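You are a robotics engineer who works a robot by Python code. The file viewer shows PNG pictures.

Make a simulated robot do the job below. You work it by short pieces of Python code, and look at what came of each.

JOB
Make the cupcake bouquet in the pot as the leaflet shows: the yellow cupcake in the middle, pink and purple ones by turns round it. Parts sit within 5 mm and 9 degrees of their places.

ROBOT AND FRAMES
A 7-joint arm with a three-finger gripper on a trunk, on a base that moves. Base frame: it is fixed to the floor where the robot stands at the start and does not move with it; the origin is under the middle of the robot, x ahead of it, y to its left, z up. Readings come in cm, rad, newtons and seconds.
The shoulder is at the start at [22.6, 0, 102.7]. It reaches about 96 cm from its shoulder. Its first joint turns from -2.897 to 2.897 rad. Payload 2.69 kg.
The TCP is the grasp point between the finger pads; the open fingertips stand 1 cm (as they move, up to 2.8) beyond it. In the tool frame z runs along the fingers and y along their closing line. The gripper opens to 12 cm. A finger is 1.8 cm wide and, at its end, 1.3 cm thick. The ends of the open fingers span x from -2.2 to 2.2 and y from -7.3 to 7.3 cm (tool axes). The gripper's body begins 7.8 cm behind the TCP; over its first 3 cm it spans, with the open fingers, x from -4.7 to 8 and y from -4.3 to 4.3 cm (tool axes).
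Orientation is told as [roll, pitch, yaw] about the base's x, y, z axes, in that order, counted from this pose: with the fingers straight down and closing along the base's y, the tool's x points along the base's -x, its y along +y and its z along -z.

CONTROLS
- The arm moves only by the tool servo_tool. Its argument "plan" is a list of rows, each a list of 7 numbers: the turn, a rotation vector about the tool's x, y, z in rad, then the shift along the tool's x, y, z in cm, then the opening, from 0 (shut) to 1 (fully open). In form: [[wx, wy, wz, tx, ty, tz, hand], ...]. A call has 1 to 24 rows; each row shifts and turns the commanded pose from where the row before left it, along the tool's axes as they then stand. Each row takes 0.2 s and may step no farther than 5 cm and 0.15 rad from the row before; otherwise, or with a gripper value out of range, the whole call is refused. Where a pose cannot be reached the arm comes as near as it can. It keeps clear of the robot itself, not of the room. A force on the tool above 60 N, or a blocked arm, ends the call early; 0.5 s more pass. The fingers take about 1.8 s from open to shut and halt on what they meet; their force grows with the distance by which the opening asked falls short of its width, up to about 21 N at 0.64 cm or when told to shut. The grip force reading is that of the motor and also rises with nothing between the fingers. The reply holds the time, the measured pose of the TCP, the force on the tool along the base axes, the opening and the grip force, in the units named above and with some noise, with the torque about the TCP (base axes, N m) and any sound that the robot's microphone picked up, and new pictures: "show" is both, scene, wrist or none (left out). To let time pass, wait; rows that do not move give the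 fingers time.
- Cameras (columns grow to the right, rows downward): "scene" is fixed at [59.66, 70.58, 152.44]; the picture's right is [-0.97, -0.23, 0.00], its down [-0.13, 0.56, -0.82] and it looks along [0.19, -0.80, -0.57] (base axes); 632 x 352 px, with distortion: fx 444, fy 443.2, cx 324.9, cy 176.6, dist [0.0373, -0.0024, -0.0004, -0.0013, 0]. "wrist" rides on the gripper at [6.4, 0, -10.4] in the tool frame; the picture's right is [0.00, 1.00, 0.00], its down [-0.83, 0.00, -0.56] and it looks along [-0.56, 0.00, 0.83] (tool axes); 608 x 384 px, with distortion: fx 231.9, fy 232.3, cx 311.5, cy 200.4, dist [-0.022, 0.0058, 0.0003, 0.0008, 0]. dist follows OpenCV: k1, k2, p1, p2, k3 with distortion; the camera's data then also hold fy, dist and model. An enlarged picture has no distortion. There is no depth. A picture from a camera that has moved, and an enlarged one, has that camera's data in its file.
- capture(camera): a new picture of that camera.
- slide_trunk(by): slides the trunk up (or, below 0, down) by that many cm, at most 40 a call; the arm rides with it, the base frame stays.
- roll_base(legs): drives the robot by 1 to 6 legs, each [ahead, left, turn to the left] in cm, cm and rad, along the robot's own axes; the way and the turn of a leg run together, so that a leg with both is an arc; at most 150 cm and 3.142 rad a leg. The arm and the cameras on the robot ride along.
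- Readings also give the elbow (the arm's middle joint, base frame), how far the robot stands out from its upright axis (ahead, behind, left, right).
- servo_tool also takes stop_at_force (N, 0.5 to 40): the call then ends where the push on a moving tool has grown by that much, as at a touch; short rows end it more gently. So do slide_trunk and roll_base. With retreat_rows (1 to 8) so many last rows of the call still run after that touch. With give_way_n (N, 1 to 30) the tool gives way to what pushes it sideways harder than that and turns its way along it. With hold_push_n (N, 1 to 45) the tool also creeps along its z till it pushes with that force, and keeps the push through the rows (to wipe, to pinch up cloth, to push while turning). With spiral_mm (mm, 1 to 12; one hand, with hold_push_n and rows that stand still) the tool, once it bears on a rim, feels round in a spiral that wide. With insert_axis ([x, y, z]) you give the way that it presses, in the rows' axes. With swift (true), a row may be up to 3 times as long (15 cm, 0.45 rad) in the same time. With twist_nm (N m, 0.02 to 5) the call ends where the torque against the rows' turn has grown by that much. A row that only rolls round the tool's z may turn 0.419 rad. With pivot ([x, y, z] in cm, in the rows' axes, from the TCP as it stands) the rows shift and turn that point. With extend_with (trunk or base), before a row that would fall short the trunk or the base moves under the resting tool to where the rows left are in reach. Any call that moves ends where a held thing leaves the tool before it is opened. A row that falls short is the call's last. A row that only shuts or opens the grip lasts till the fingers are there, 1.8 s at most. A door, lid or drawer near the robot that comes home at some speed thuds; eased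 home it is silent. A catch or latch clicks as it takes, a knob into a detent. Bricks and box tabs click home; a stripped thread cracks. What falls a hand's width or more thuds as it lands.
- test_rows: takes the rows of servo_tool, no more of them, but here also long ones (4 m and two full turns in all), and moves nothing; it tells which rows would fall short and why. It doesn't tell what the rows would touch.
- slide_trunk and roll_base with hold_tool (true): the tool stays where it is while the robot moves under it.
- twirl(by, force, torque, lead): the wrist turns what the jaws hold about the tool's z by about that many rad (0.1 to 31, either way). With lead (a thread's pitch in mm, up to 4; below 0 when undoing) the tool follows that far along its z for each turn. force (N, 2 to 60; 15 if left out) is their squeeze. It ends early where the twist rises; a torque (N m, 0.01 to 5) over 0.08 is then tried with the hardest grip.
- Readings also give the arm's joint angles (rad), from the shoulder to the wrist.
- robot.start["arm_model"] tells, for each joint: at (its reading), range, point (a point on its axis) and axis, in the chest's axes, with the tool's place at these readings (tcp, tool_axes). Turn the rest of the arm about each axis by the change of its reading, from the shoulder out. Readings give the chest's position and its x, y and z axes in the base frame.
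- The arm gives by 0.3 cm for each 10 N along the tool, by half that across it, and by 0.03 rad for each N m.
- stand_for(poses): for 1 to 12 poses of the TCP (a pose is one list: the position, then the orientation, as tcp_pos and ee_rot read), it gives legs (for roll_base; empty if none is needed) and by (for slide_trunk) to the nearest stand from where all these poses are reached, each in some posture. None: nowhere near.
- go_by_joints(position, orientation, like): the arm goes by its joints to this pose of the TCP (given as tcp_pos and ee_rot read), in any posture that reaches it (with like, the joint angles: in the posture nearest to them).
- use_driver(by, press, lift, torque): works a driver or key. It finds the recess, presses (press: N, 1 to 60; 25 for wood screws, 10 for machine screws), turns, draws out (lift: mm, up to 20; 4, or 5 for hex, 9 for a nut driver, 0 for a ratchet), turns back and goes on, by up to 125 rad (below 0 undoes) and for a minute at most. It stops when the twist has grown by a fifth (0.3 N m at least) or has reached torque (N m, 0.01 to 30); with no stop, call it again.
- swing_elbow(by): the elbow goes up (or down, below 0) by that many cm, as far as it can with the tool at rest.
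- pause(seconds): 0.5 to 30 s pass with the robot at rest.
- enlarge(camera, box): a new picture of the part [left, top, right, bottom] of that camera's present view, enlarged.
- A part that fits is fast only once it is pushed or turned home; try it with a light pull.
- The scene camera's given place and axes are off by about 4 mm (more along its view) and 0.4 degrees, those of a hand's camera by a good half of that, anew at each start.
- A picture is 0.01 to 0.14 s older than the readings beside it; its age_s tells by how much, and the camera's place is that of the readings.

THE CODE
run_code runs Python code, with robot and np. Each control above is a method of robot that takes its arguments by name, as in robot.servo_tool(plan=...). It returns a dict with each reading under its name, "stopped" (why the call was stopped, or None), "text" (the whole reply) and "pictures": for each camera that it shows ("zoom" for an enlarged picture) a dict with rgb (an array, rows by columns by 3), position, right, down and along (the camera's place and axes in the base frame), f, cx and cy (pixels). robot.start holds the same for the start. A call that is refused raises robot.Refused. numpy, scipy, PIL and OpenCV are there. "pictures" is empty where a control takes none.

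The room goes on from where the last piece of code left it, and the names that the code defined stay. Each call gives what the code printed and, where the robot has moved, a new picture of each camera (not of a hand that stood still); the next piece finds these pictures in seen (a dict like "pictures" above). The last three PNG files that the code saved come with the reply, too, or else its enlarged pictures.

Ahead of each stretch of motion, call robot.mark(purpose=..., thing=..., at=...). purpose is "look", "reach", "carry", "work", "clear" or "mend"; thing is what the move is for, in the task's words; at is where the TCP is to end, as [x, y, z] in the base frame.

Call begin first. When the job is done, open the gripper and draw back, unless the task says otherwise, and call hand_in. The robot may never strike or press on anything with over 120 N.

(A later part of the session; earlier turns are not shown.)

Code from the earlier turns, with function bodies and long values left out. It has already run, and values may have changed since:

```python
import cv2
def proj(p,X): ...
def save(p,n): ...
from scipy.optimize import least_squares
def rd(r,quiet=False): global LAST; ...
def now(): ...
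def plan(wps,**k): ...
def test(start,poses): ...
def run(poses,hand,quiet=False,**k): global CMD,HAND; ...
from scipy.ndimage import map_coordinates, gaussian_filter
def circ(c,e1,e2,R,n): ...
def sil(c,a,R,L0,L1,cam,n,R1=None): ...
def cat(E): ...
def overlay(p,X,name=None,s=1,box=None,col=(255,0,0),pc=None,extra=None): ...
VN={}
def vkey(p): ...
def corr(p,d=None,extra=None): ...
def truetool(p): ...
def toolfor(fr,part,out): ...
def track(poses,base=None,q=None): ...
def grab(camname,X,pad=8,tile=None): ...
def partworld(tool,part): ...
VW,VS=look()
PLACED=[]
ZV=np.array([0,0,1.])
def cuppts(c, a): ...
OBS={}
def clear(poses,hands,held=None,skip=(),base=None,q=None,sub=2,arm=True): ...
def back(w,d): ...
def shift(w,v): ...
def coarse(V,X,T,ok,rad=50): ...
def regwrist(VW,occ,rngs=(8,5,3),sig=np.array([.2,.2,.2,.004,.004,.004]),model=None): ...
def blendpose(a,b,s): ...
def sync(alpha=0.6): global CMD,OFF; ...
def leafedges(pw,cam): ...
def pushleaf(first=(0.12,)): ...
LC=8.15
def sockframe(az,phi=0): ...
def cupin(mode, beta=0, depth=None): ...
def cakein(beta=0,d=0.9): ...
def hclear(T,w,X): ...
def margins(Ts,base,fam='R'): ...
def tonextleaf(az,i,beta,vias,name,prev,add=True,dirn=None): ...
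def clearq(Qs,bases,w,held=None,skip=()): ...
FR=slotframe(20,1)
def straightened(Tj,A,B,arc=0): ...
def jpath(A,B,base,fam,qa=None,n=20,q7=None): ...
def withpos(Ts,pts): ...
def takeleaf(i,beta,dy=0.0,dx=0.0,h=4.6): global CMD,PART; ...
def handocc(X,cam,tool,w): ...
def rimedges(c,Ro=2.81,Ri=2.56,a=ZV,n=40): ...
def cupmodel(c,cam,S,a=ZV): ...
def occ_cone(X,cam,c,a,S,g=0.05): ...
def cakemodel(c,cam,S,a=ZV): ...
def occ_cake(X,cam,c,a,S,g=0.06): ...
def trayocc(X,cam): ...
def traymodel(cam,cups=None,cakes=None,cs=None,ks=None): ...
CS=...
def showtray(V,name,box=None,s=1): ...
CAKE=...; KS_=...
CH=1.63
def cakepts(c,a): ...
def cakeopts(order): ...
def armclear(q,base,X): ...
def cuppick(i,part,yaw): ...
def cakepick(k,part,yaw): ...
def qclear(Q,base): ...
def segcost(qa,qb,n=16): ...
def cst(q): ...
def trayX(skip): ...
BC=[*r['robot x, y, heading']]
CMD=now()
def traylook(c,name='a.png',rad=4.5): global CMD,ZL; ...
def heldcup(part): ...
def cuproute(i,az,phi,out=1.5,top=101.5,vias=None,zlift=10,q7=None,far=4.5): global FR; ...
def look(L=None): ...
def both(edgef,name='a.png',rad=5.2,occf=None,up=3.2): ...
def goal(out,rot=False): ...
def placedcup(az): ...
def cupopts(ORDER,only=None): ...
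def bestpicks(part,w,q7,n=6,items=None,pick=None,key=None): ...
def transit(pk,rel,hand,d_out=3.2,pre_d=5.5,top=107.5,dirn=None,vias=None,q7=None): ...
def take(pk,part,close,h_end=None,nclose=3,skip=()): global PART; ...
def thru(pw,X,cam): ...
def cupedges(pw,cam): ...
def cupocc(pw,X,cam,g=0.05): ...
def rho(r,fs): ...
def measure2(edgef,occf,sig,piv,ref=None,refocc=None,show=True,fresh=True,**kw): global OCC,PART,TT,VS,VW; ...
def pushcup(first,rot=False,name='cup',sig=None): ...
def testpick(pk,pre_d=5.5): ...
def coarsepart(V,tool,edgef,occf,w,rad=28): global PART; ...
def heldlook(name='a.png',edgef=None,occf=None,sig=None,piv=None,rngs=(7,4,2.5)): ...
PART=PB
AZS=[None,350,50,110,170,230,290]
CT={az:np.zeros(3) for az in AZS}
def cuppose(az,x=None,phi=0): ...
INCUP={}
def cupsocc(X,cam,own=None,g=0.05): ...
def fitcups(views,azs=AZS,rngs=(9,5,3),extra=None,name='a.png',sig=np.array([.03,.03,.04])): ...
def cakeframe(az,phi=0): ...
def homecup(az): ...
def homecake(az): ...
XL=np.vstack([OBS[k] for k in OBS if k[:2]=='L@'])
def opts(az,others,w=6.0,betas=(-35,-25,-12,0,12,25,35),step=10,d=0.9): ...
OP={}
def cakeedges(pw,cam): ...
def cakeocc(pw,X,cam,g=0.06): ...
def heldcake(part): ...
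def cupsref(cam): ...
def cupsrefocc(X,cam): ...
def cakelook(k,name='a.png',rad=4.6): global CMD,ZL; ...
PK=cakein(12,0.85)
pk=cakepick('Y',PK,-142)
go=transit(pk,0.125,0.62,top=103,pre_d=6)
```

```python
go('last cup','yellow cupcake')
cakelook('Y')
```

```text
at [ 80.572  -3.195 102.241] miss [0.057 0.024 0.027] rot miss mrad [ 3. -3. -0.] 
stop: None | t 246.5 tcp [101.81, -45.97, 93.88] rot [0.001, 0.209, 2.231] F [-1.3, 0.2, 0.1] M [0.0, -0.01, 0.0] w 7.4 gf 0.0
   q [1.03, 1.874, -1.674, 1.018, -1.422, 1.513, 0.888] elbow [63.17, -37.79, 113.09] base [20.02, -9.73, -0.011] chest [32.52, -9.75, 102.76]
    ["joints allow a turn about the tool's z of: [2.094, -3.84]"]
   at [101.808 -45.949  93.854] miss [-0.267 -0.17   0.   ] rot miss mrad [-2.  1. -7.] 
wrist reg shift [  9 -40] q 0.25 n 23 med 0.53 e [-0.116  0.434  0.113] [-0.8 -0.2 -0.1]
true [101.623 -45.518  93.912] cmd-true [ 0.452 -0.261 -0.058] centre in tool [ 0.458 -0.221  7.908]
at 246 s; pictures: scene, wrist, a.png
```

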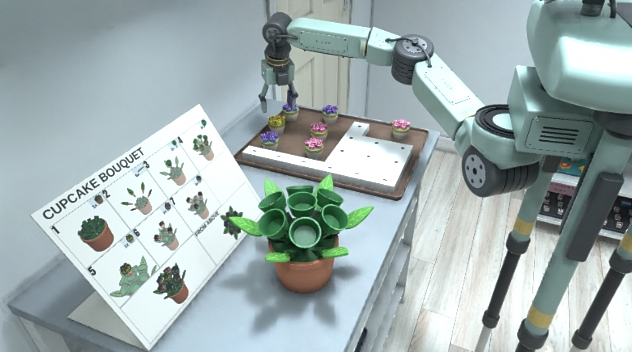

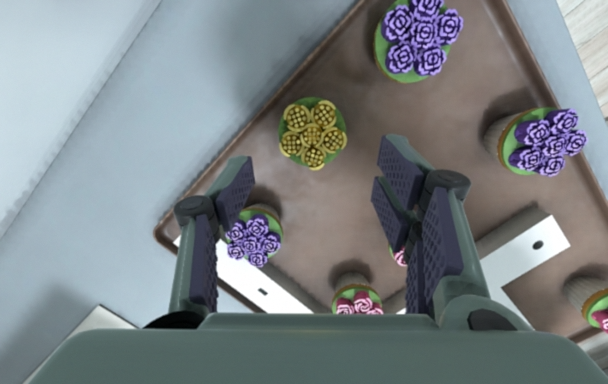

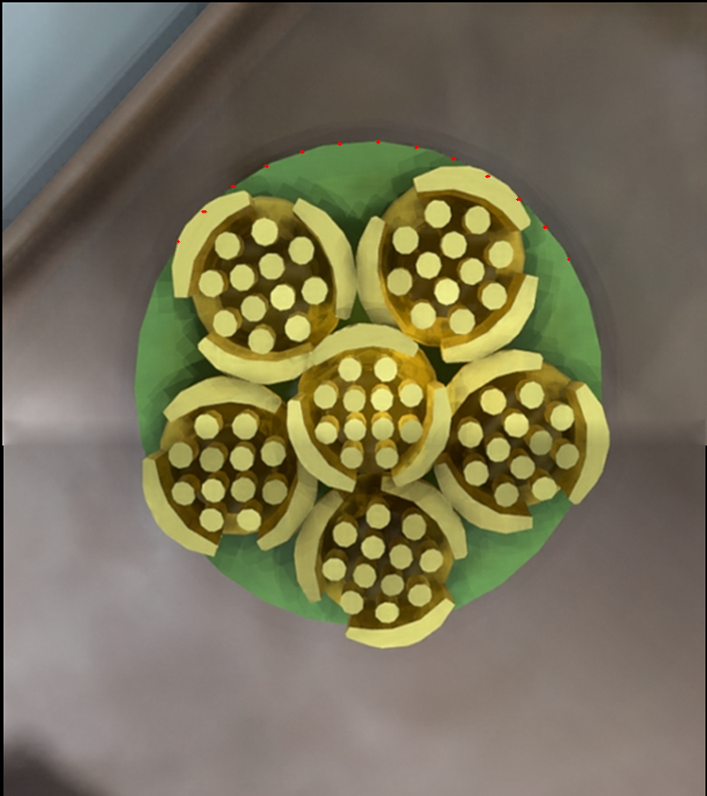

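```python
def rays(pc,uv):
    d=np.outer((uv[:,0]-pc['cx'])/pc['f'],pc['right'])+np.outer((uv[:,1]-pc['cy'])/pc['f'],pc['down'])+pc['along'];return d
def bandres(c,a,cam,D):
    h0=(cam-c)@a;da=D@a;Y0=cam+D*((0-h0)/da)[:,None]-c;Y1=cam+D*((-KS_['F']-h0)/da)[:,None]-c+a*KS_['F'];E=Y1-Y0
    s=np.clip(-(Y0*E).sum(1)/((E*E).sum(1)+1e-12),0,1);return np.linalg.norm(Y0+E*s[:,None],axis=1)-KS_['R1']
def greenfit(V,c0,a,sig,thr=0.2,name='a.png',grow=0.9,block=None):
    pc=corr(V);cam=pc['position'];im=gaussian_filter(V['rgb'].astype(float),(0.8,0.8,0));h,w=im.shape[:2]
    g=(im[...,1]-np.maximum(im[...,0],im[...,2]))/(im[...,1]+12);m=g>thr*0.75
    yy,xx=np.nonzero(m);D=rays(pc,np.c_[xx,yy]);k=bandres(c0,a,cam,D)<grow;M=np.zeros((h,w),np.uint8);M[yy[k],xx[k]]=1
    M=cv2.morphologyEx(M,cv2.MORPH_OPEN,np.ones((3,3),np.uint8));n,lab,st,_=cv2.connectedComponentsWithStats(M);M=np.isin(lab,[i for i in range(1,n) if st[i,4]>120]).astype(np.uint8)
    cs=np.vstack([q[:,0] for q in cv2.findContours(M,cv2.RETR_EXTERNAL,cv2.CHAIN_APPROX_NONE)[0]]);hull=cv2.convexHull(cs)
    uv=np.array([p for p in cs[::2] if cv2.pointPolygonTest(hull,(float(p[0]),float(p[1])),True)<1.3],float);D=rays(pc,uv);x=np.zeros(3)
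    for fs in(0.15,0.05,0.02):
        s=least_squares(lambda x:np.r_[rho((bandres(c0+x,a,cam,D)+0.004)/0.012,fs/0.012)*0.35,x/sig],x,x_scale=sig);x=s.x
    c=c0+x;r=bandres(c,a,cam,D);inl=np.abs(r)<0.03
    e1=np.cross([0.01,1,0],a);e1/=np.linalg.norm(e1);e2=np.cross(a,e1);Y=cam+D*(((c-cam)@a)/(D@a))[:,None]-c;ang=np.degrees(np.arctan2(Y@e2,Y@e1))[inl]
    print('green fit n',len(uv),'inliers',int(inl.sum()),'sectors of 12:',len(set((ang//30).astype(int))),'dx',x.round(3))
    if name:
        X=cakemodel(c,cam,KS_,a);X=X[0][X[2]|(np.arange(len(X[2]))<40)];cc=proj(pc,c)[0];rp=4.4*pc['f']/((c-cam)@pc['along'])
        overlay(V,X,name,min(1.4,380/rp),[max(0,cc[0]-rp),max(0,cc[1]-rp),min(w,cc[0]+rp),min(h,cc[1]+rp)],extra=cam+D[inl][::4]*15)
    return c
def cakelook(k,name='a.png'):
    global ZL,CMD
    ZL=grab('wrist',OBS[k],pad=14);VN.pop(vkey(ZL),None);t=truetool(ZL)
    c=greenfit(ZL,CAKE[k],ZV,np.array([.4,.4,.12]),name=name);d=c-CAKE[k]
    t=(t[0]-d,t[1]);print('true',t[0],'cmd-true',CMD[0]-t[0],'centre in tool',t[1].T@(CAKE[k]-t[0]));CMD=t
cakelook('Y')
```

```text
green fit n 387 inliers 387 sectors of 12: 12 dx [ 0.178 -0.441 -0.149]
true [101.63  -45.508  94.003] cmd-true [-0.007 -0.01  -0.091] centre in tool [ 0.437 -0.211  7.999]
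at 246 s; pictures: a.png
```

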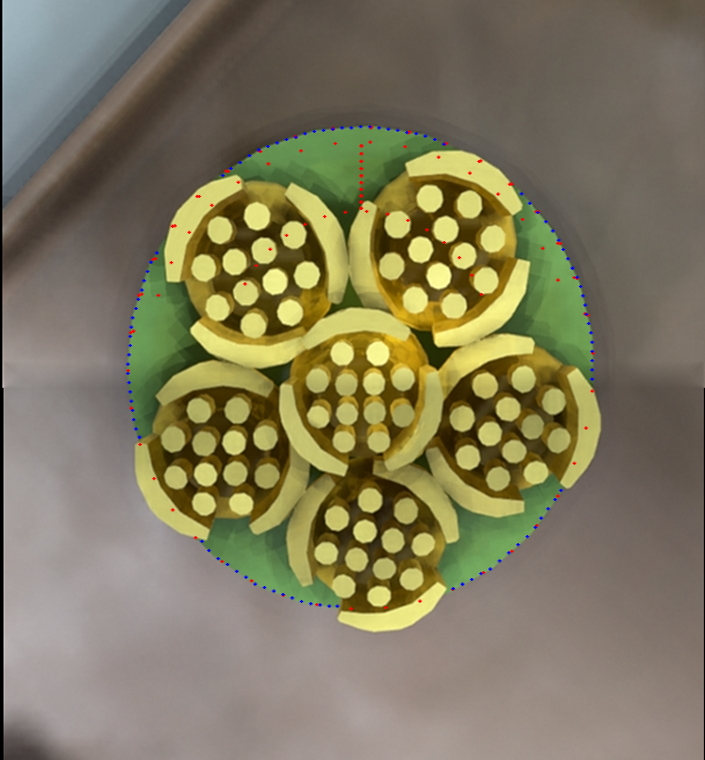

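```python
def cakelook(k,name='a.png'):
    global ZL,CMD
    ZL=grab('wrist',OBS[k],pad=14);VN.pop(vkey(ZL),None);t=truetool(ZL)
    c=greenfit(ZL,CAKE0[k],ZV,np.array([.4,.4,.1]),name=name);CAKE[k]=c;OBS[k]=cakepts(c,ZV)
    print('true',t[0],'centre',c,'in tool',t[1].T@(c-t[0]));CMD=t
CAKE0={k:v.copy() for k,v in CAKE.items()}
cakelook('Y',None);pk=cakepick('Y',PK,-142)
GRIP=5.06/12
robot.mark(purpose='reach',thing='yellow cupcake',at=list(map(float,pk[0])))
t=test(CMD,[back(pk,3.2),pk,shift(pk,[0,0,4])]);print(t);assert t.startswith('every')
r=take(pk,PK,GRIP,0.56,nclose=2,skip=['Y'])
def cakeheld(name='a.png'):
    global PART,VW
    t=now();pw=partworld(t,PART);VW=grab('wrist',cakepts(pw[0],pw[1][:,2]),pad=10);t=truetool(VW);pw=partworld(t,PART)
    c=greenfit(VW,pw[0],pw[1][:,2],np.array([.15,.15,.12]),name=name);PART=(t[1].T@(c-t[0]),PART[1]);print('cake in tool',PART[0],'axis in world',pw[1][:,2])
cakeheld()
```

```text
green fit n 385 inliers 385 sectors of 12: 12 dx [ 0.18  -0.442 -0.151]
true [101.808 -45.949  93.854] centre [103.247 -47.491  86.122] in tool [ 0.438 -0.212  8.   ]
every row is in reach
  clear {'hand': {('U3'): (2.01, 4), ('table'): (3.05, 4), ('U1'): (5.89, 4)}, 'part': {}, 'arm': {}}
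stop: None | t 249.1 tcp [103.06, -47.14, 87.78] rot [-0.002, 0.209, 2.238] F [0.0, -0.8, 0.6] M [-0.02, 0.01, -0.01] w 5.08 gf 1.8
   q [1.002, 1.785, -1.721, 0.97, -1.468, 1.433, 0.86] elbow [64.23, -37.88, 109.64] base [20.03, -9.73, -0.011] chest [32.53, -9.74, 102.76]
    ['mean force: [-0.24, -0.12, 0.23]', "joints allow a turn about the tool's z of: [2.094, -3.84]"]
   at [103.124 -47.16   87.914] miss [0.101 0.043 0.08 ] rot miss mrad [-1. -0.  3.] 
green fit n 387 inliers 271 sectors of 12: 7 dx [-0.085 -0.026 -0.007]
cake in tool [-0.033  0.083  1.751] axis in world [-0.     0.001  1.   ]
at 249 s; pictures: scene, wrist, a.png
```

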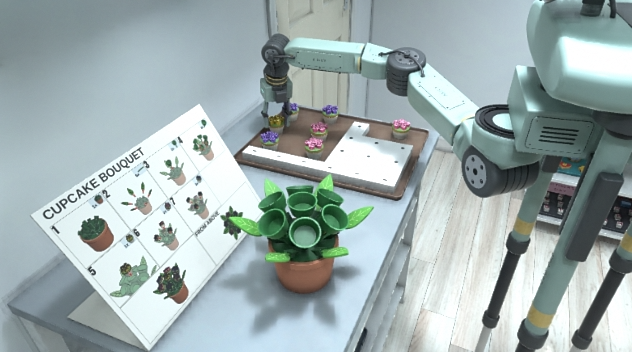

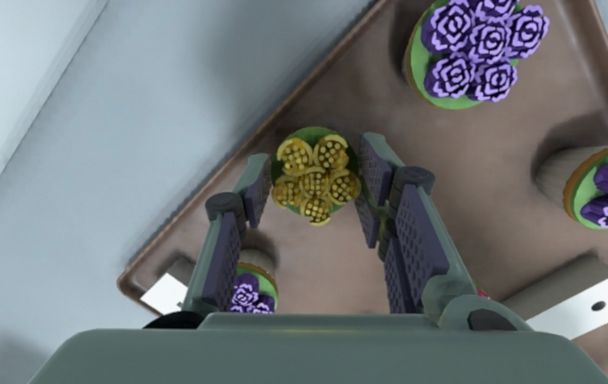

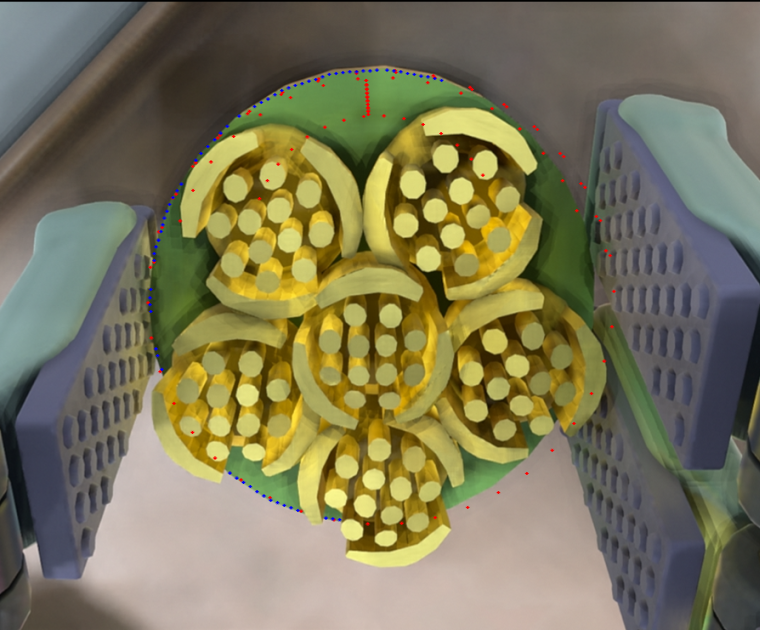

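```python
Va=grab('wrist',cakepts(CAKE['Y'],ZV),pad=14);Vb=grab('scene',cakepts(CAKE['Y'],ZV),pad=12)
print(Va['rgb'].shape,Vb['rgb'].shape)
save(Va['rgb'],'a.png')
cam=corr(Vb)['position'];X,T,v=cakemodel(CAKE['Y'],cam,KS_);cc=proj(corr(Vb),CAKE['Y'])[0]
save(np.hstack([overlay(Vb,X[v],None,3,[cc[0]-110,cc[1]-110,cc[0]+110,cc[1]+110]),overlay(Vb,X[:0],None,3,[cc[0]-110,cc[1]-110,cc[0]+110,cc[1]+110])]),'b.png')
```

```text
(1099, 1196, 3) (350, 631, 3)
at 249 s; pictures: a.png, b.png
```

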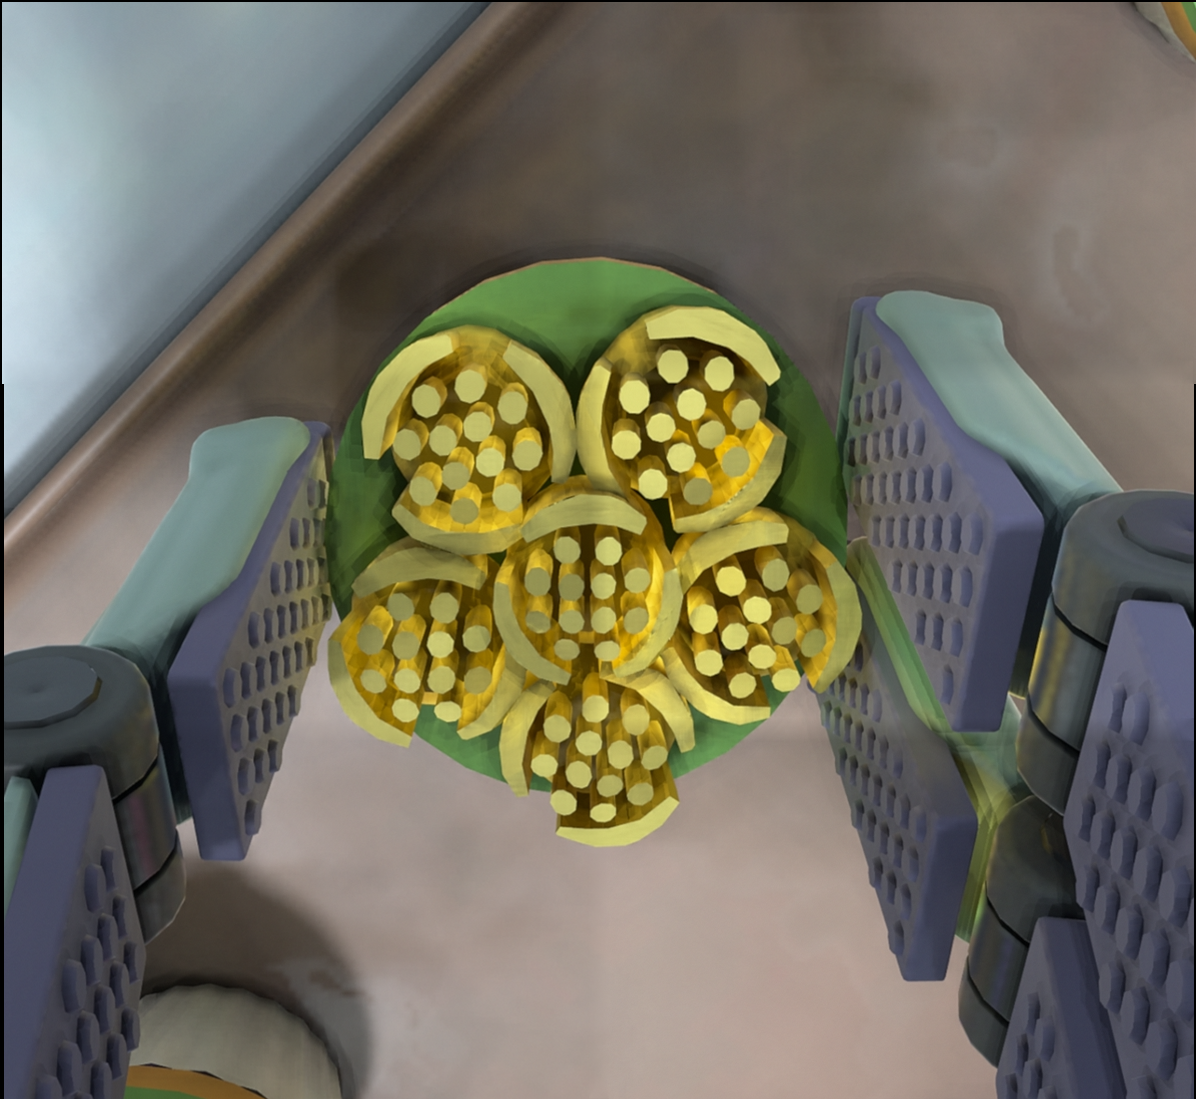

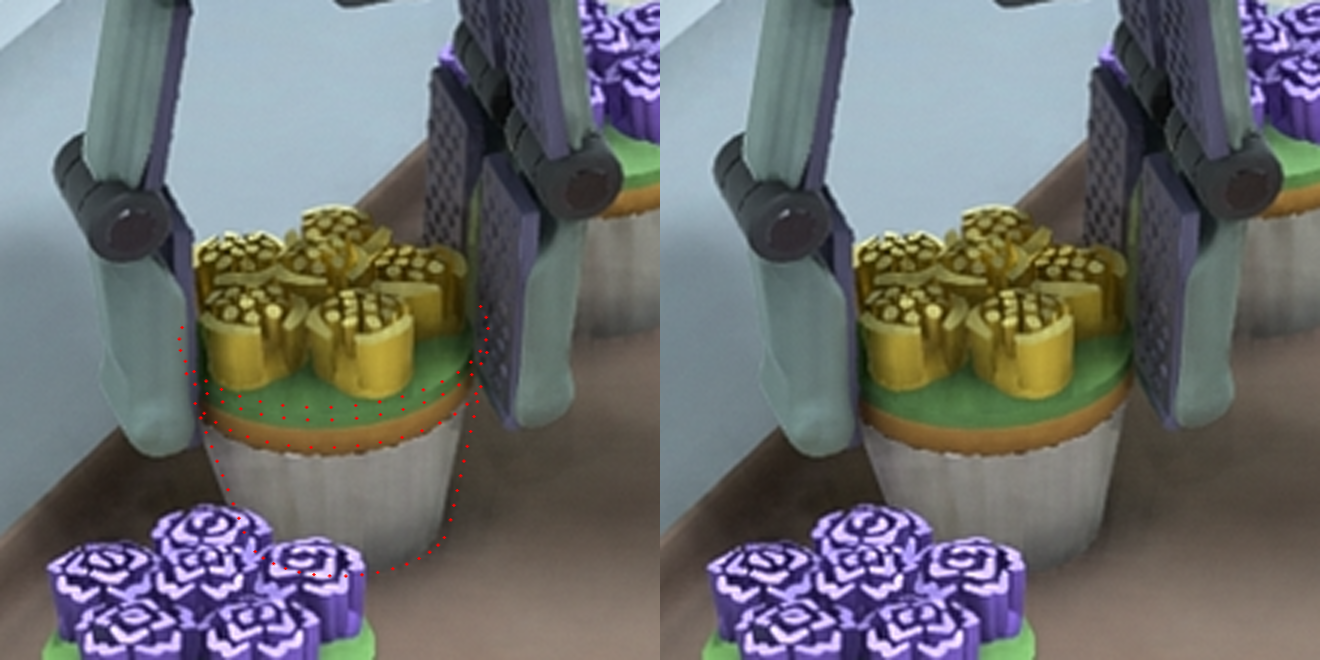

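```python
def greenpts(V,c0,a,thr=0.15,grow=0.9):
    pc=corr(V);cam=pc['position'];im=gaussian_filter(V['rgb'].astype(float),(0.8,0.8,0));h,w=im.shape[:2]
    g=(im[...,1]-np.maximum(im[...,0],im[...,2]))/(im[...,1]+12);m=g>thr
    yy,xx=np.nonzero(m);D=rays(pc,np.c_[xx,yy]);k=bandres(c0,a,cam,D)<grow;M=np.zeros((h,w),np.uint8);M[yy[k],xx[k]]=1
    M=cv2.morphologyEx(M,cv2.MORPH_OPEN,np.ones((3,3),np.uint8));n,lab,st,_=cv2.connectedComponentsWithStats(M);M=np.isin(lab,[i for i in range(1,n) if st[i,4]>120]).astype(np.uint8)
    cs=np.vstack([q[:,0] for q in cv2.findContours(M,cv2.RETR_EXTERNAL,cv2.CHAIN_APPROX_NONE)[0]]);hull=cv2.convexHull(cs)
    uv=np.array([p for p in cs[::2] if cv2.pointPolygonTest(hull,(float(p[0]),float(p[1])),True)<1.3],float);return cam,rays(pc,uv),uv
G=[greenpts(V,CAKE['Y'],ZV) for V in(ZL,Va)]
print([V['f'] for V in(ZL,Va)],[g[0] for g in G])
for z in(85.7,86.0,86.3,86.6,86.9):
    o=[]
    for cam,D,uv in G:
        s=least_squares(lambda x:bandres(np.r_[x[:2],z],ZV,cam,D)+KS_['R1']-x[2],np.r_[CAKE['Y'][:2],2.6],loss='cauchy',f_scale=0.02);o.append((s.x.round(3).tolist(),np.median(np.abs(s.fun)).round(3)))
    print(z,o)
im=Va['rgb'].copy()
for u,v in G[1][2]: cv2.circle(im,(int(u),int(v)),2,(255,0,0),-1)
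save(im[200:900,250:950],'a.png')
```

```text
[1378.6, 1376.2] [array([104.42 , -49.009, 105.259]), array([105.759, -50.208,  99.319])]
85.7 [([103.221, -47.457, 2.745], np.float64(0.005)), ([103.212, -47.383, 2.747], np.float64(0.016))]
86.0 [([103.24, -47.481, 2.703], np.float64(0.005)), ([103.226, -47.436, 2.724], np.float64(0.02))]
86.3 [([103.258, -47.505, 2.661], np.float64(0.005)), ([103.323, -47.506, 2.627], np.float64(0.016))]
86.6 [([103.276, -47.529, 2.618], np.float64(0.005)), ([103.341, -47.559, 2.6], np.float64(0.019))]
86.9 [([103.295, -47.553, 2.576], np.float64(0.005)), ([103.434, -47.628, 2.506], np.float64(0.016))]
at 249 s; pictures: a.png
```

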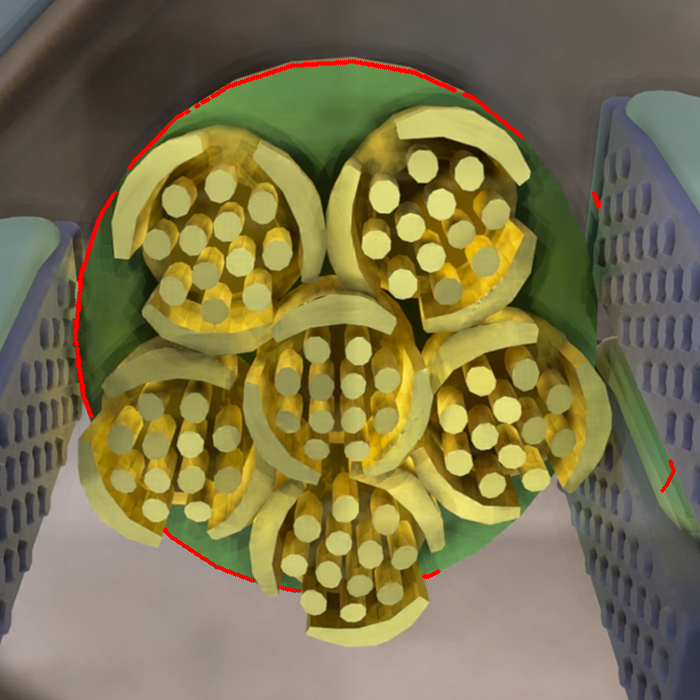

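```python
def greenfit(V,c0,a,sig,thr=0.15,name='a.png',grow=0.9,tool=None,w=None):
    pc=corr(V);cam=pc['position'];im=gaussian_filter(V['rgb'].astype(float),(0.8,0.8,0));h,w_=im.shape[:2]
    g=(im[...,1]-np.maximum(im[...,0],im[...,2]))/(im[...,1]+12);m=g>thr
    yy,xx=np.nonzero(m);D=rays(pc,np.c_[xx,yy]);k=bandres(c0,a,cam,D)<grow
    def blocked(D,mg):
        Y=cam+D*(((c0-cam)@a)/(D@a))[:,None];return np.abs((Y-tool[0])@tool[1][:,1])>w/2-mg
    if tool is not None:k&=~blocked(D,0.12)
    M=np.zeros((h,w_),np.uint8);M[yy[k],xx[k]]=1
    M=cv2.morphologyEx(M,cv2.MORPH_OPEN,np.ones((3,3),np.uint8));n,lab,st,_=cv2.connectedComponentsWithStats(M);M=np.isin(lab,[i for i in range(1,n) if st[i,4]>120]).astype(np.uint8)
    cs=np.vstack([q[:,0] for q in cv2.findContours(M,cv2.RETR_EXTERNAL,cv2.CHAIN_APPROX_NONE)[0]]);hull=cv2.convexHull(cs)
    uv=np.array([p for p in cs[::2] if cv2.pointPolygonTest(hull,(float(p[0]),float(p[1])),True)<1.3],float);D=rays(pc,uv);x=np.zeros(3)
    if tool is not None:D=D[~blocked(D,0.17)]
    for fs in(0.15,0.05,0.02):
        s=least_squares(lambda x:np.r_[rho((bandres(c0+x,a,cam,D)+0.015)/0.012,fs/0.012)*0.35,x/sig],x,x_scale=sig);x=s.x
    c=c0+x;r=bandres(c,a,cam,D)+0.015;inl=np.abs(r)<0.03
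    e1=np.cross([0.01,1,0],a);e1/=np.linalg.norm(e1);e2=np.cross(a,e1);Y=cam+D*(((c-cam)@a)/(D@a))[:,None]-c;ang=np.degrees(np.arctan2(Y@e2,Y@e1))[inl]
    print('green fit n',len(D),'inliers',int(inl.sum()),'sectors of 12:',len(set((ang//30).astype(int))),'dx',x.round(3))
    if name:
        X=cakemodel(c,cam,KS_,a);X=X[0][X[2]|(np.arange(len(X[2]))<40)];cc=proj(pc,c)[0];rp=4.4*pc['f']/((c-cam)@pc['along'])
        overlay(V,X,name,min(1.4,380/rp),[max(0,cc[0]-rp),max(0,cc[1]-rp),min(w_,cc[0]+rp),min(h,cc[1]+rp)],extra=cam+D[inl][::4]*15)
    return c
def cakeheld(name='a.png',grow=0.45):
    global PART,VW
    t=now();pw=partworld(t,PART);VW=grab('wrist',cakepts(pw[0],pw[1][:,2]),pad=8);t=truetool(VW);pw=partworld(t,PART)
    c=greenfit(VW,pw[0],pw[1][:,2],np.array([.2,.2,.2]),name=name,grow=grow,tool=t,w=LAST['grip_width']);PART=(t[1].T@(c-t[0]),PART[1])
    print('cake in tool',PART[0],'world',c,'fingertip depth under frosting top',((2.63-PART[0][2])*-PART[1][2,2]-PART[0][0]*-PART[1][0,2]*1).round(2))
print(greenfit(ZL,CAKE0['Y'],ZV,np.array([.4,.4,.1]),name=None))
PART=PK;cakeheld()
```

```text
green fit n 385 inliers 385 sectors of 12: 12 dx [ 0.184 -0.448 -0.074]
[103.252 -47.497  86.198]
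green fit n 325 inliers 264 sectors of 12: 8 dx [-0.018  0.037 -0.106]
cake in tool [-0.062 -0.009  1.846] world [103.33  -47.41   86.096] fingertip depth under frosting top 0.75
at 249 s; pictures: a.png
```

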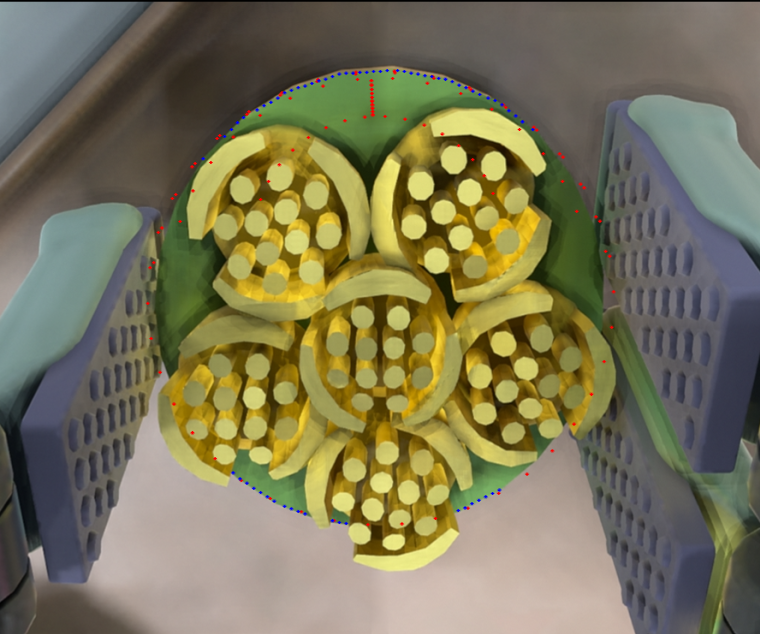

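```python
PK=cakein(12,1.15)
tg=shift(CMD,[0,0,-0.36]);robot.mark(purpose='reach',thing='yellow cupcake',at=list(map(float,tg[0])))
GRIP=4.82/12
r=run([tg,tg,tg],[HAND,GRIP,GRIP])
PART=PK;cakeheld()
```

```text
stop: None | t 250.0 tcp [103.05, -47.15, 87.45] rot [-0.002, 0.211, 2.238] F [-0.1, 0.4, 3.1] M [0.02, 0.0, 0.02] w 4.87 gf 2.4
   q [1.004, 1.784, -1.721, 0.977, -1.471, 1.428, 0.864] elbow [64.22, -38.12, 109.87] base [20.02, -9.73, -0.011] chest [32.52, -9.73, 102.76]
    ['mean force: [-0.16, 0.19, 3.61]', "joints allow a turn about the tool's z of: [2.094, -3.84]"]
Traceback (most recent call last):
  File "code147", line 4, in <module>
    r=run([tg,tg,tg],[HAND,GRIP,GRIP])
  File "code17", line 54, in run
    if not r['stopped']: addM(r,pw)
                         ~~~~^^^^^^
  File "code17", line 11, in addM
    c,Rc=campose(p);R=Rfrom(r['ee_rot']);MOBS.append(np.r_[R.T@(c-np.array(r['tcp_pos'])),Rot.from_matrix(R.T@Rc).as_rotvec()])
                      ~~~~~^^^^^^^^^^^^^
  File "code9", line 6, in Rfrom
    def Rfrom(e): return Rot.from_euler('xyz',e).as_matrix()@D
                         ~~~~~~~~~~~~~~~~~~~~~~~~~~~~~~~~~~~^~
ValueError: matmul: Input operand 1 has a mismatch in its core dimension 0, with gufunc signature (n?,k),(k,m?)->(n?,m?) (size 385 is different from 3)
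at 250 s; pictures: scene, wrist
```

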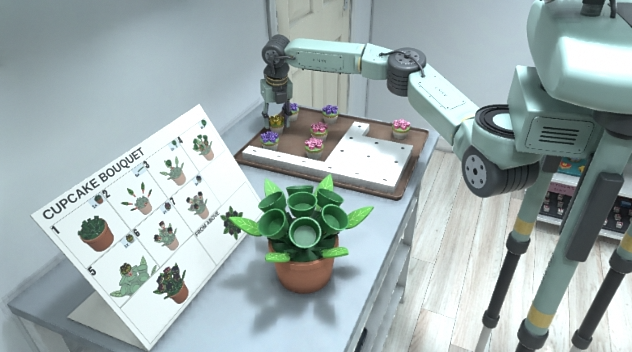

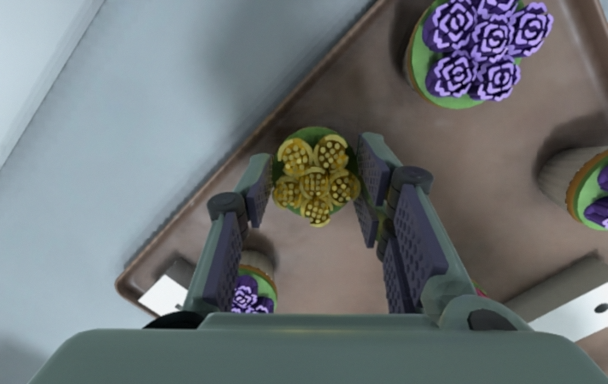

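```python
D=np.diag([-1.,1,-1]);CMD=tg;HAND=GRIP
import types
names=set()
def walk(co):
    names.update(co.co_names)
    for k in co.co_consts:
        if isinstance(k,types.CodeType): walk(k)
for n_,f_ in list(globals().items()):
    if isinstance(f_,types.FunctionType) and f_.__code__.co_filename.startswith('code'): walk(f_.__code__)
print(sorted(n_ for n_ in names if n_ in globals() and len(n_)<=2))
def look2(k):
    global Va,Vb
    Va=grab('wrist',cakepts(CAKE[k],ZV),pad=14);Vb=grab('scene',cakepts(CAKE[k],ZV),pad=12)
    save(Va['rgb'],'a.png');cc=proj(corr(Vb),CAKE[k])[0];save(overlay(Vb,np.zeros((0,3)),None,3,[cc[0]-130,cc[1]-140,cc[0]+130,cc[1]+110]),'b.png')
look2('Y')
```

```text
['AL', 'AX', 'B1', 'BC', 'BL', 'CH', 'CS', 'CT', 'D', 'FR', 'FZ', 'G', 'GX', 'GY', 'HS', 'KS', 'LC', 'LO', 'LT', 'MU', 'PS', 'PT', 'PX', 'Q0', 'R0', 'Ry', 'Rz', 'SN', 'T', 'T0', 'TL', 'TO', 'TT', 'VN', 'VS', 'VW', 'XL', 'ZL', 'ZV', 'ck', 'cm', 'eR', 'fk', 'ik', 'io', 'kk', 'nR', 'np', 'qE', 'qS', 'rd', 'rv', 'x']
at 250 s; pictures: a.png, b.png
```

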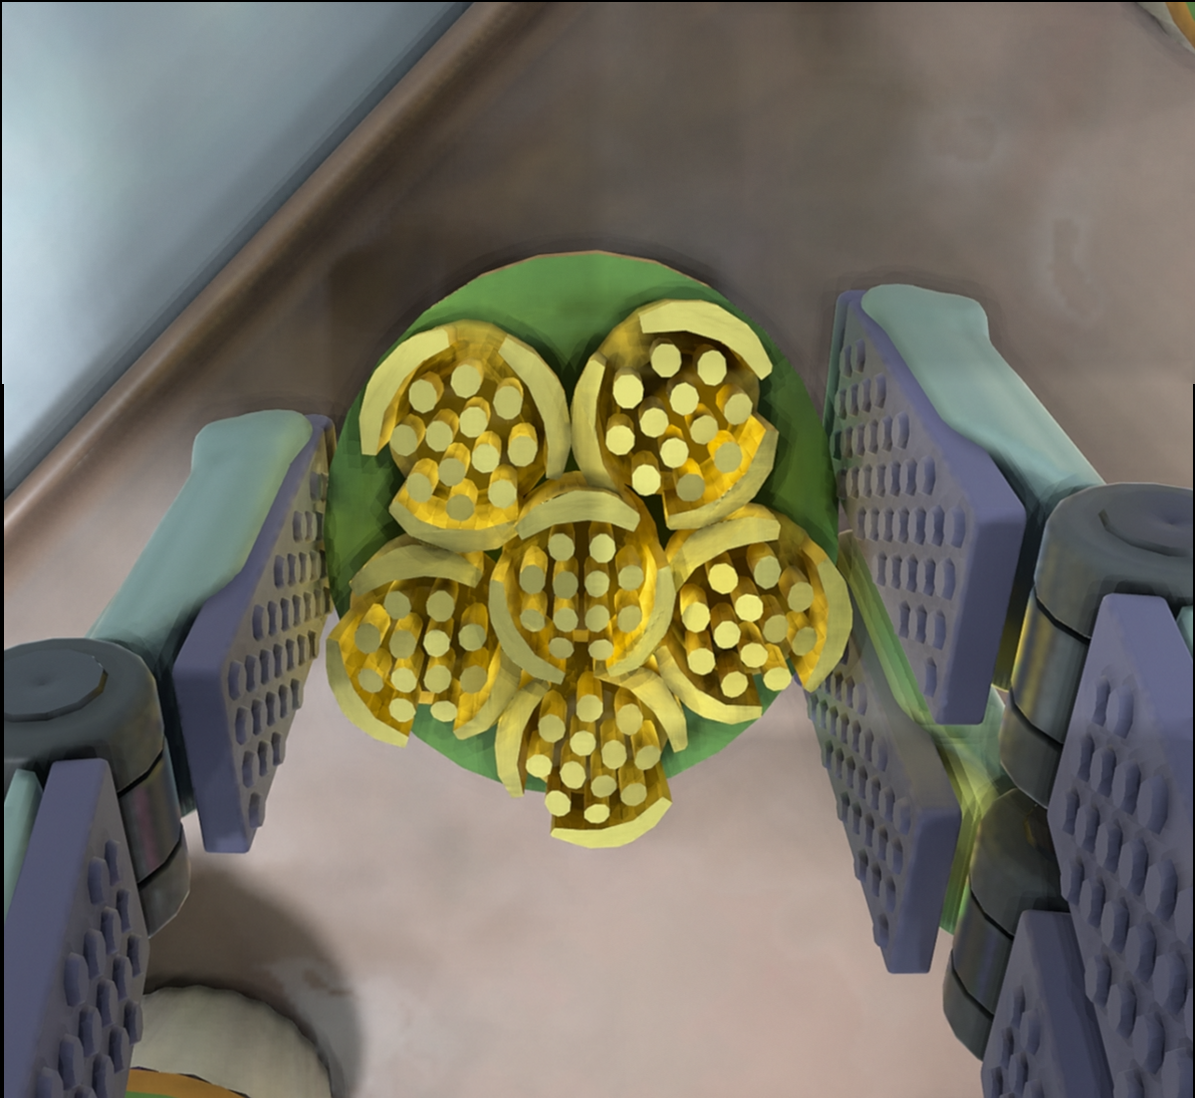

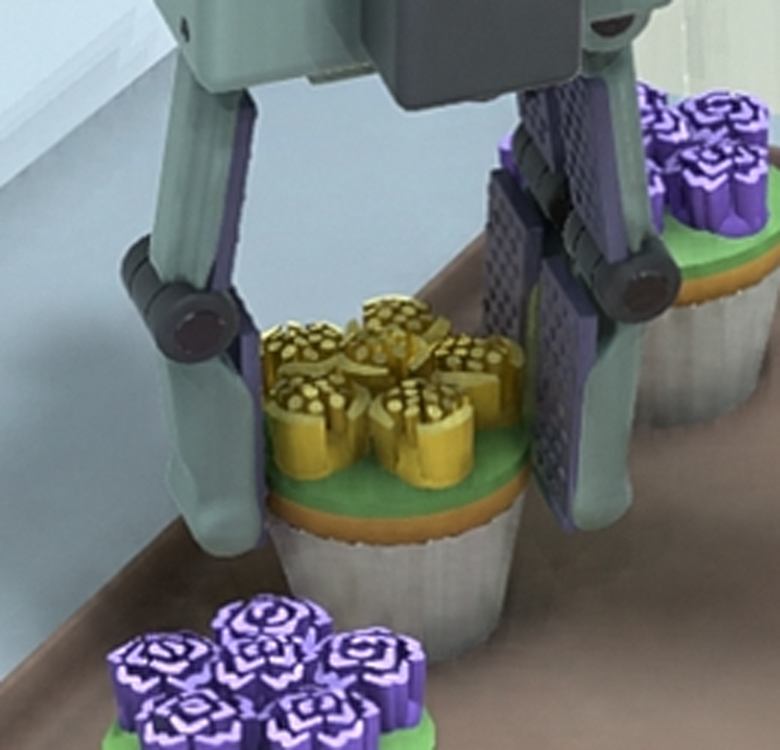

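```python
def cakeroute(k,az,phi,out=2.9,far=5.6,vias=None,top=None,q7=None,lift=(0.6,1.6,3.0),zu=6.0):
    global FR
    OBS.pop(k,None);CAKE.pop(k,None);FR=cakeframe(az,phi);w1=toolfor(FR,PART,far);w2=toolfor(FR,PART,out)
    P0=[shift(CMD,[0,0,z]) for z in lift];u=shift(CMD,[0,0,zu])
    Ts,qb=jpath(u,w1,BC,'R',qa=track([u])[-1,:7],n=12,q7=q7);t0=u[0]+u[1]@PART[0];t1=w1[0]+w1[1]@PART[0]
    if vias is None: vias=[t0+(t1-t0)*[.1,.1,0]+[0,0,4.5],np.r_[(t0*.25+t1*.75)[:2],top or t1[2]+0.3]]
    Ts=[(p-R@PART[0],R) for p,R in withpos(Ts,[t0]+list(vias)+[t1])]
    P=P0+plan([P0[-1]]+Ts+[w2],vmax=4.0,wmax=0.13);print(len(P),test(CMD,P+[toolfor(FR,PART,-0.3)]));clear(P[2:],LAST['grip_width']/12,held=heldcake(PART))
    print([(p+R@PART[0]).round(1).tolist() for p,R in P]);return P
PART=(np.array([-0.06,0,1.8]),PK[1])
YC=CAKE['Y'].copy()
P=cakeroute('Y',None,-15)
```

```text
24 every row is in reach
  ik err 0.0 margin 0.19 q end [ 0.7   1.93 -1.02  1.94 -1.04  1.7   0.12] elbow zmin 111.0
  clear {'hand': {('U3'): (2.67, 0), ('C@None'): (3.25, 21), ('C@170'): (3.84, 21), ('C@290'): (3.84, 21)}, 'part': {('C@None'): (1.26, 21), ('table'): (2.91, 0), ('C@290'): (3.92, 19), ('U3'): (4.3, 0)}, 'arm': {}}
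[[103.2, -47.5, 86.3], [103.2, -47.5, 87.3], [103.2, -47.5, 88.7], [103.2, -47.5, 90.1], [103.0, -47.0, 92.7], [101.8, -44.2, 94.7], [100.6, -41.5, 96.4], [99.2, -38.4, 98.1], [97.9, -35.4, 99.7], [96.5, -32.3, 101.3], [95.1, -29.1, 102.8], [93.7, -25.9, 104.2], [92.3, -22.6, 105.5], [90.8, -19.4, 106.6], [89.4, -16.1, 107.5], [87.9, -12.8, 108.3], [86.4, -9.4, 108.7], [85.0, -6.2, 108.9], [83.5, -2.9, 108.9], [82.0, 0.6, 108.9], [80.6, 3.8, 108.8], [79.0, 7.3, 108.8], [78.6, 8.4, 107.3], [78.6, 8.4, 105.9]]
at 250 s; pictures: scene, wrist
```

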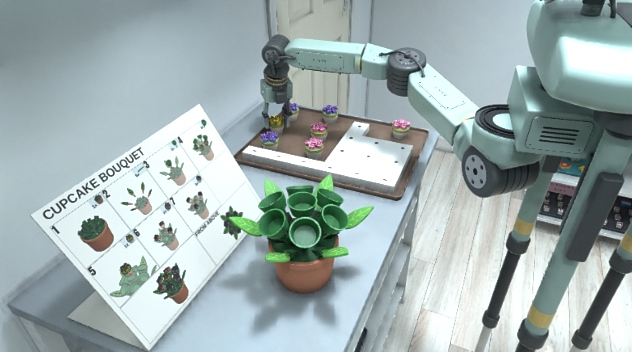

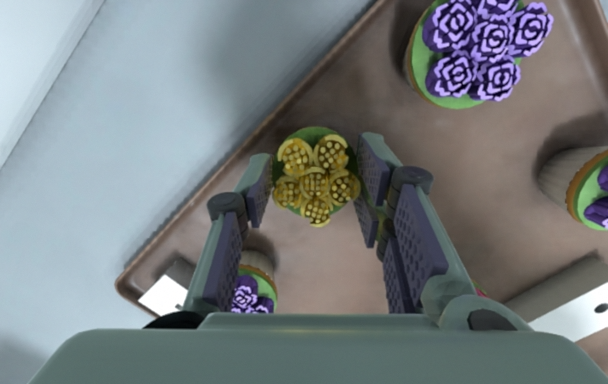

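```python
robot.mark(purpose='carry',thing='yellow cupcake to the middle cup',at=list(map(float,toolfor(FR,PART,0)[0])))
r=run(P[:3],GRIP)
t=now();pw=partworld(t,PART);Va=grab('wrist',cakepts(pw[0],ZV),pad=14);Vb=grab('scene',cakepts(pw[0],ZV),pad=12)
def showheld(name='a.png'):
    t=truetool(Va);pw=partworld(t,PART);ims=[]
    for V,rad in((Va,4.2),(Vb,6)):
        pc=corr(V);X,T,v=cakeedges(pw,pc['position']);v=v&~cakeocc(pw,X,pc['position']) if V is Vb else np.arange(len(X))<40;cc=proj(pc,pw[0]-pw[1][:,2]*0.8)[0];rp=rad*pc['f']/((pw[0]-pc['position'])@pc['along']);h,w=V['rgb'].shape[:2]
        im=overlay(V,X[v],None,700/(2*rp),[max(0,cc[0]-rp),max(0,cc[1]-rp),min(w,cc[0]+rp),min(h,cc[1]+rp)]);o=np.zeros((704,704,3),np.uint8);o[:im.shape[0],:im.shape[1]]=im[:704,:704];ims.append(o)
    save(np.hstack(ims),name)
showheld()
```

```text
stop: None | t 251.5 tcp [103.05, -47.04, 90.42] rot [-0.004, 0.211, 2.238] F [-0.4, -0.2, -0.1] M [0.02, 0.02, -0.01] w 4.82 gf 0.1
   q [0.993, 1.819, -1.702, 0.949, -1.449, 1.468, 0.845] elbow [64.51, -37.49, 111.15] base [20.03, -9.73, -0.011] chest [32.54, -9.74, 102.76]
    ["joints allow a turn about the tool's z of: [2.094, -3.84]"]
   at [103.217 -46.983  90.614] miss [0.194 0.221 0.14 ] rot miss mrad [ 2. -2.  3.]
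at 252 s; pictures: scene, wrist, a.png
```

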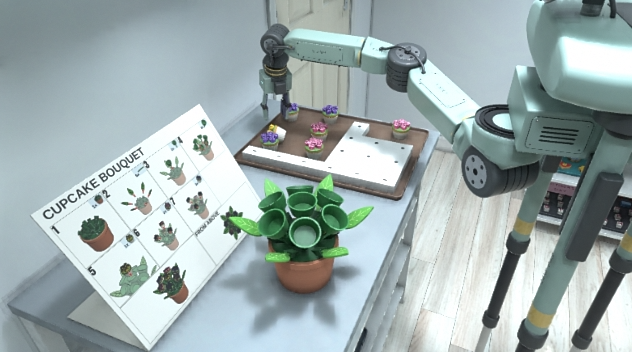

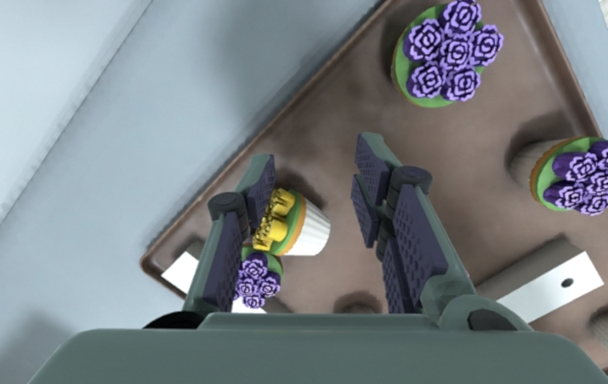

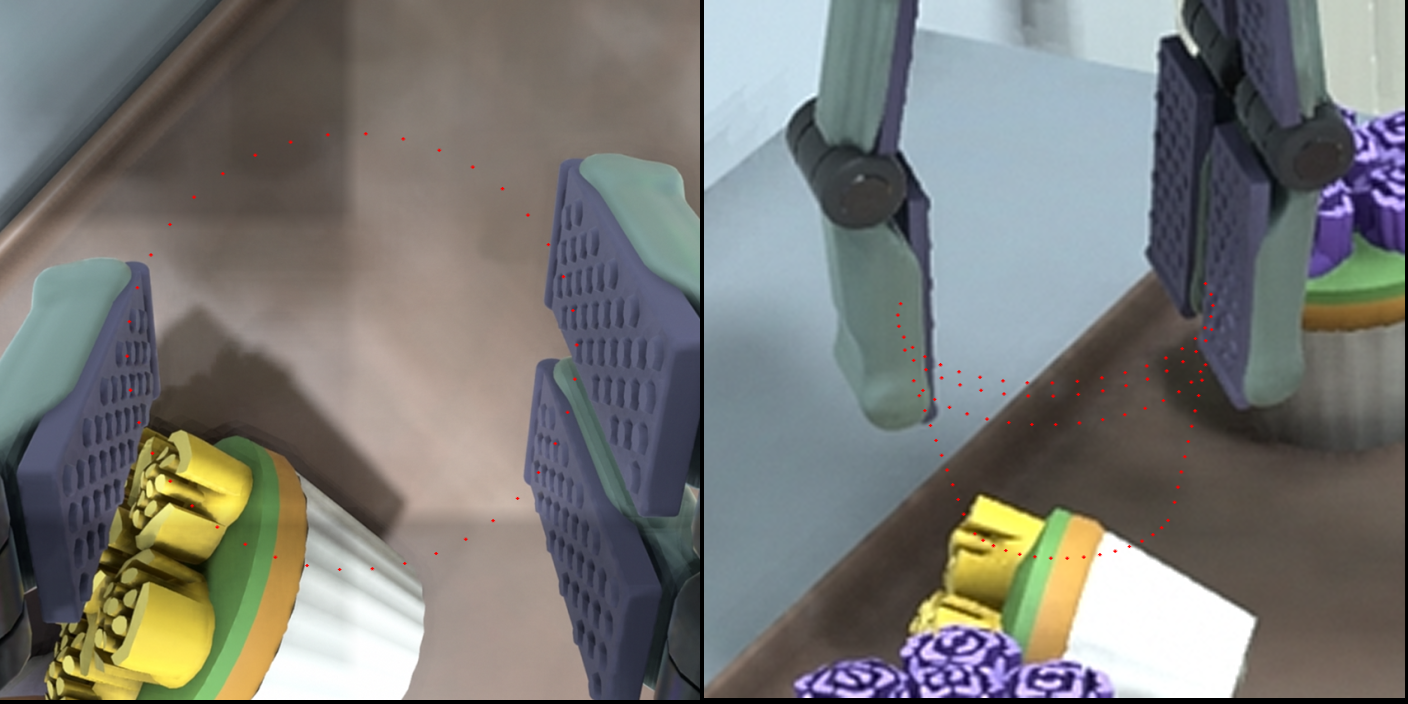

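```python
print(r['text'])
Xr=np.vstack([cakepts(YC+[0,3,0],ZV),OBS['U1'],cakepts(YC+[-2,2,-1],ZV)])
Va=grab('wrist',Xr,pad=10);Vb=grab('scene',Xr,pad=10)
print(Va['rgb'].shape,Vb['rgb'].shape)
save(Va['rgb'],'a.png');save(cv2.resize(Vb['rgb'],None,fx=2,fy=2,interpolation=cv2.INTER_CUBIC),'b.png')
```

```text
clock: 251.5
tcp_pos: [103.05, -47.04, 90.42]
ee_rot: [-0.004, 0.211, 2.238]
contact_force: [-0.4, -0.2, -0.1]
wrist_torque: [0.02, 0.02, -0.01]
grip_width: 4.82
grip_force: 0.1
joint angles: [0.993, 1.819, -1.702, 0.949, -1.449, 1.468, 0.845]
elbow: [64.51, -37.49, 111.15]
joints allow a turn about the tool's z of: [2.094, -3.84]
trunk travel left (down, up): [-60.5, 0.8]
robot x, y, heading: [20.03, -9.73, -0.011]
stands out: [88.2, 30.6, 30.6, 42.0]
chest position: [32.54, -9.74, 102.76]
chest axes: [[1.0, -0.0088, 0.0], [0.0088, 1.0, 0.0], [0.0, 0.0, 1.0]]
(1104, 1200, 3) (350, 631, 3)
at 252 s; pictures: a.png, b.png
```

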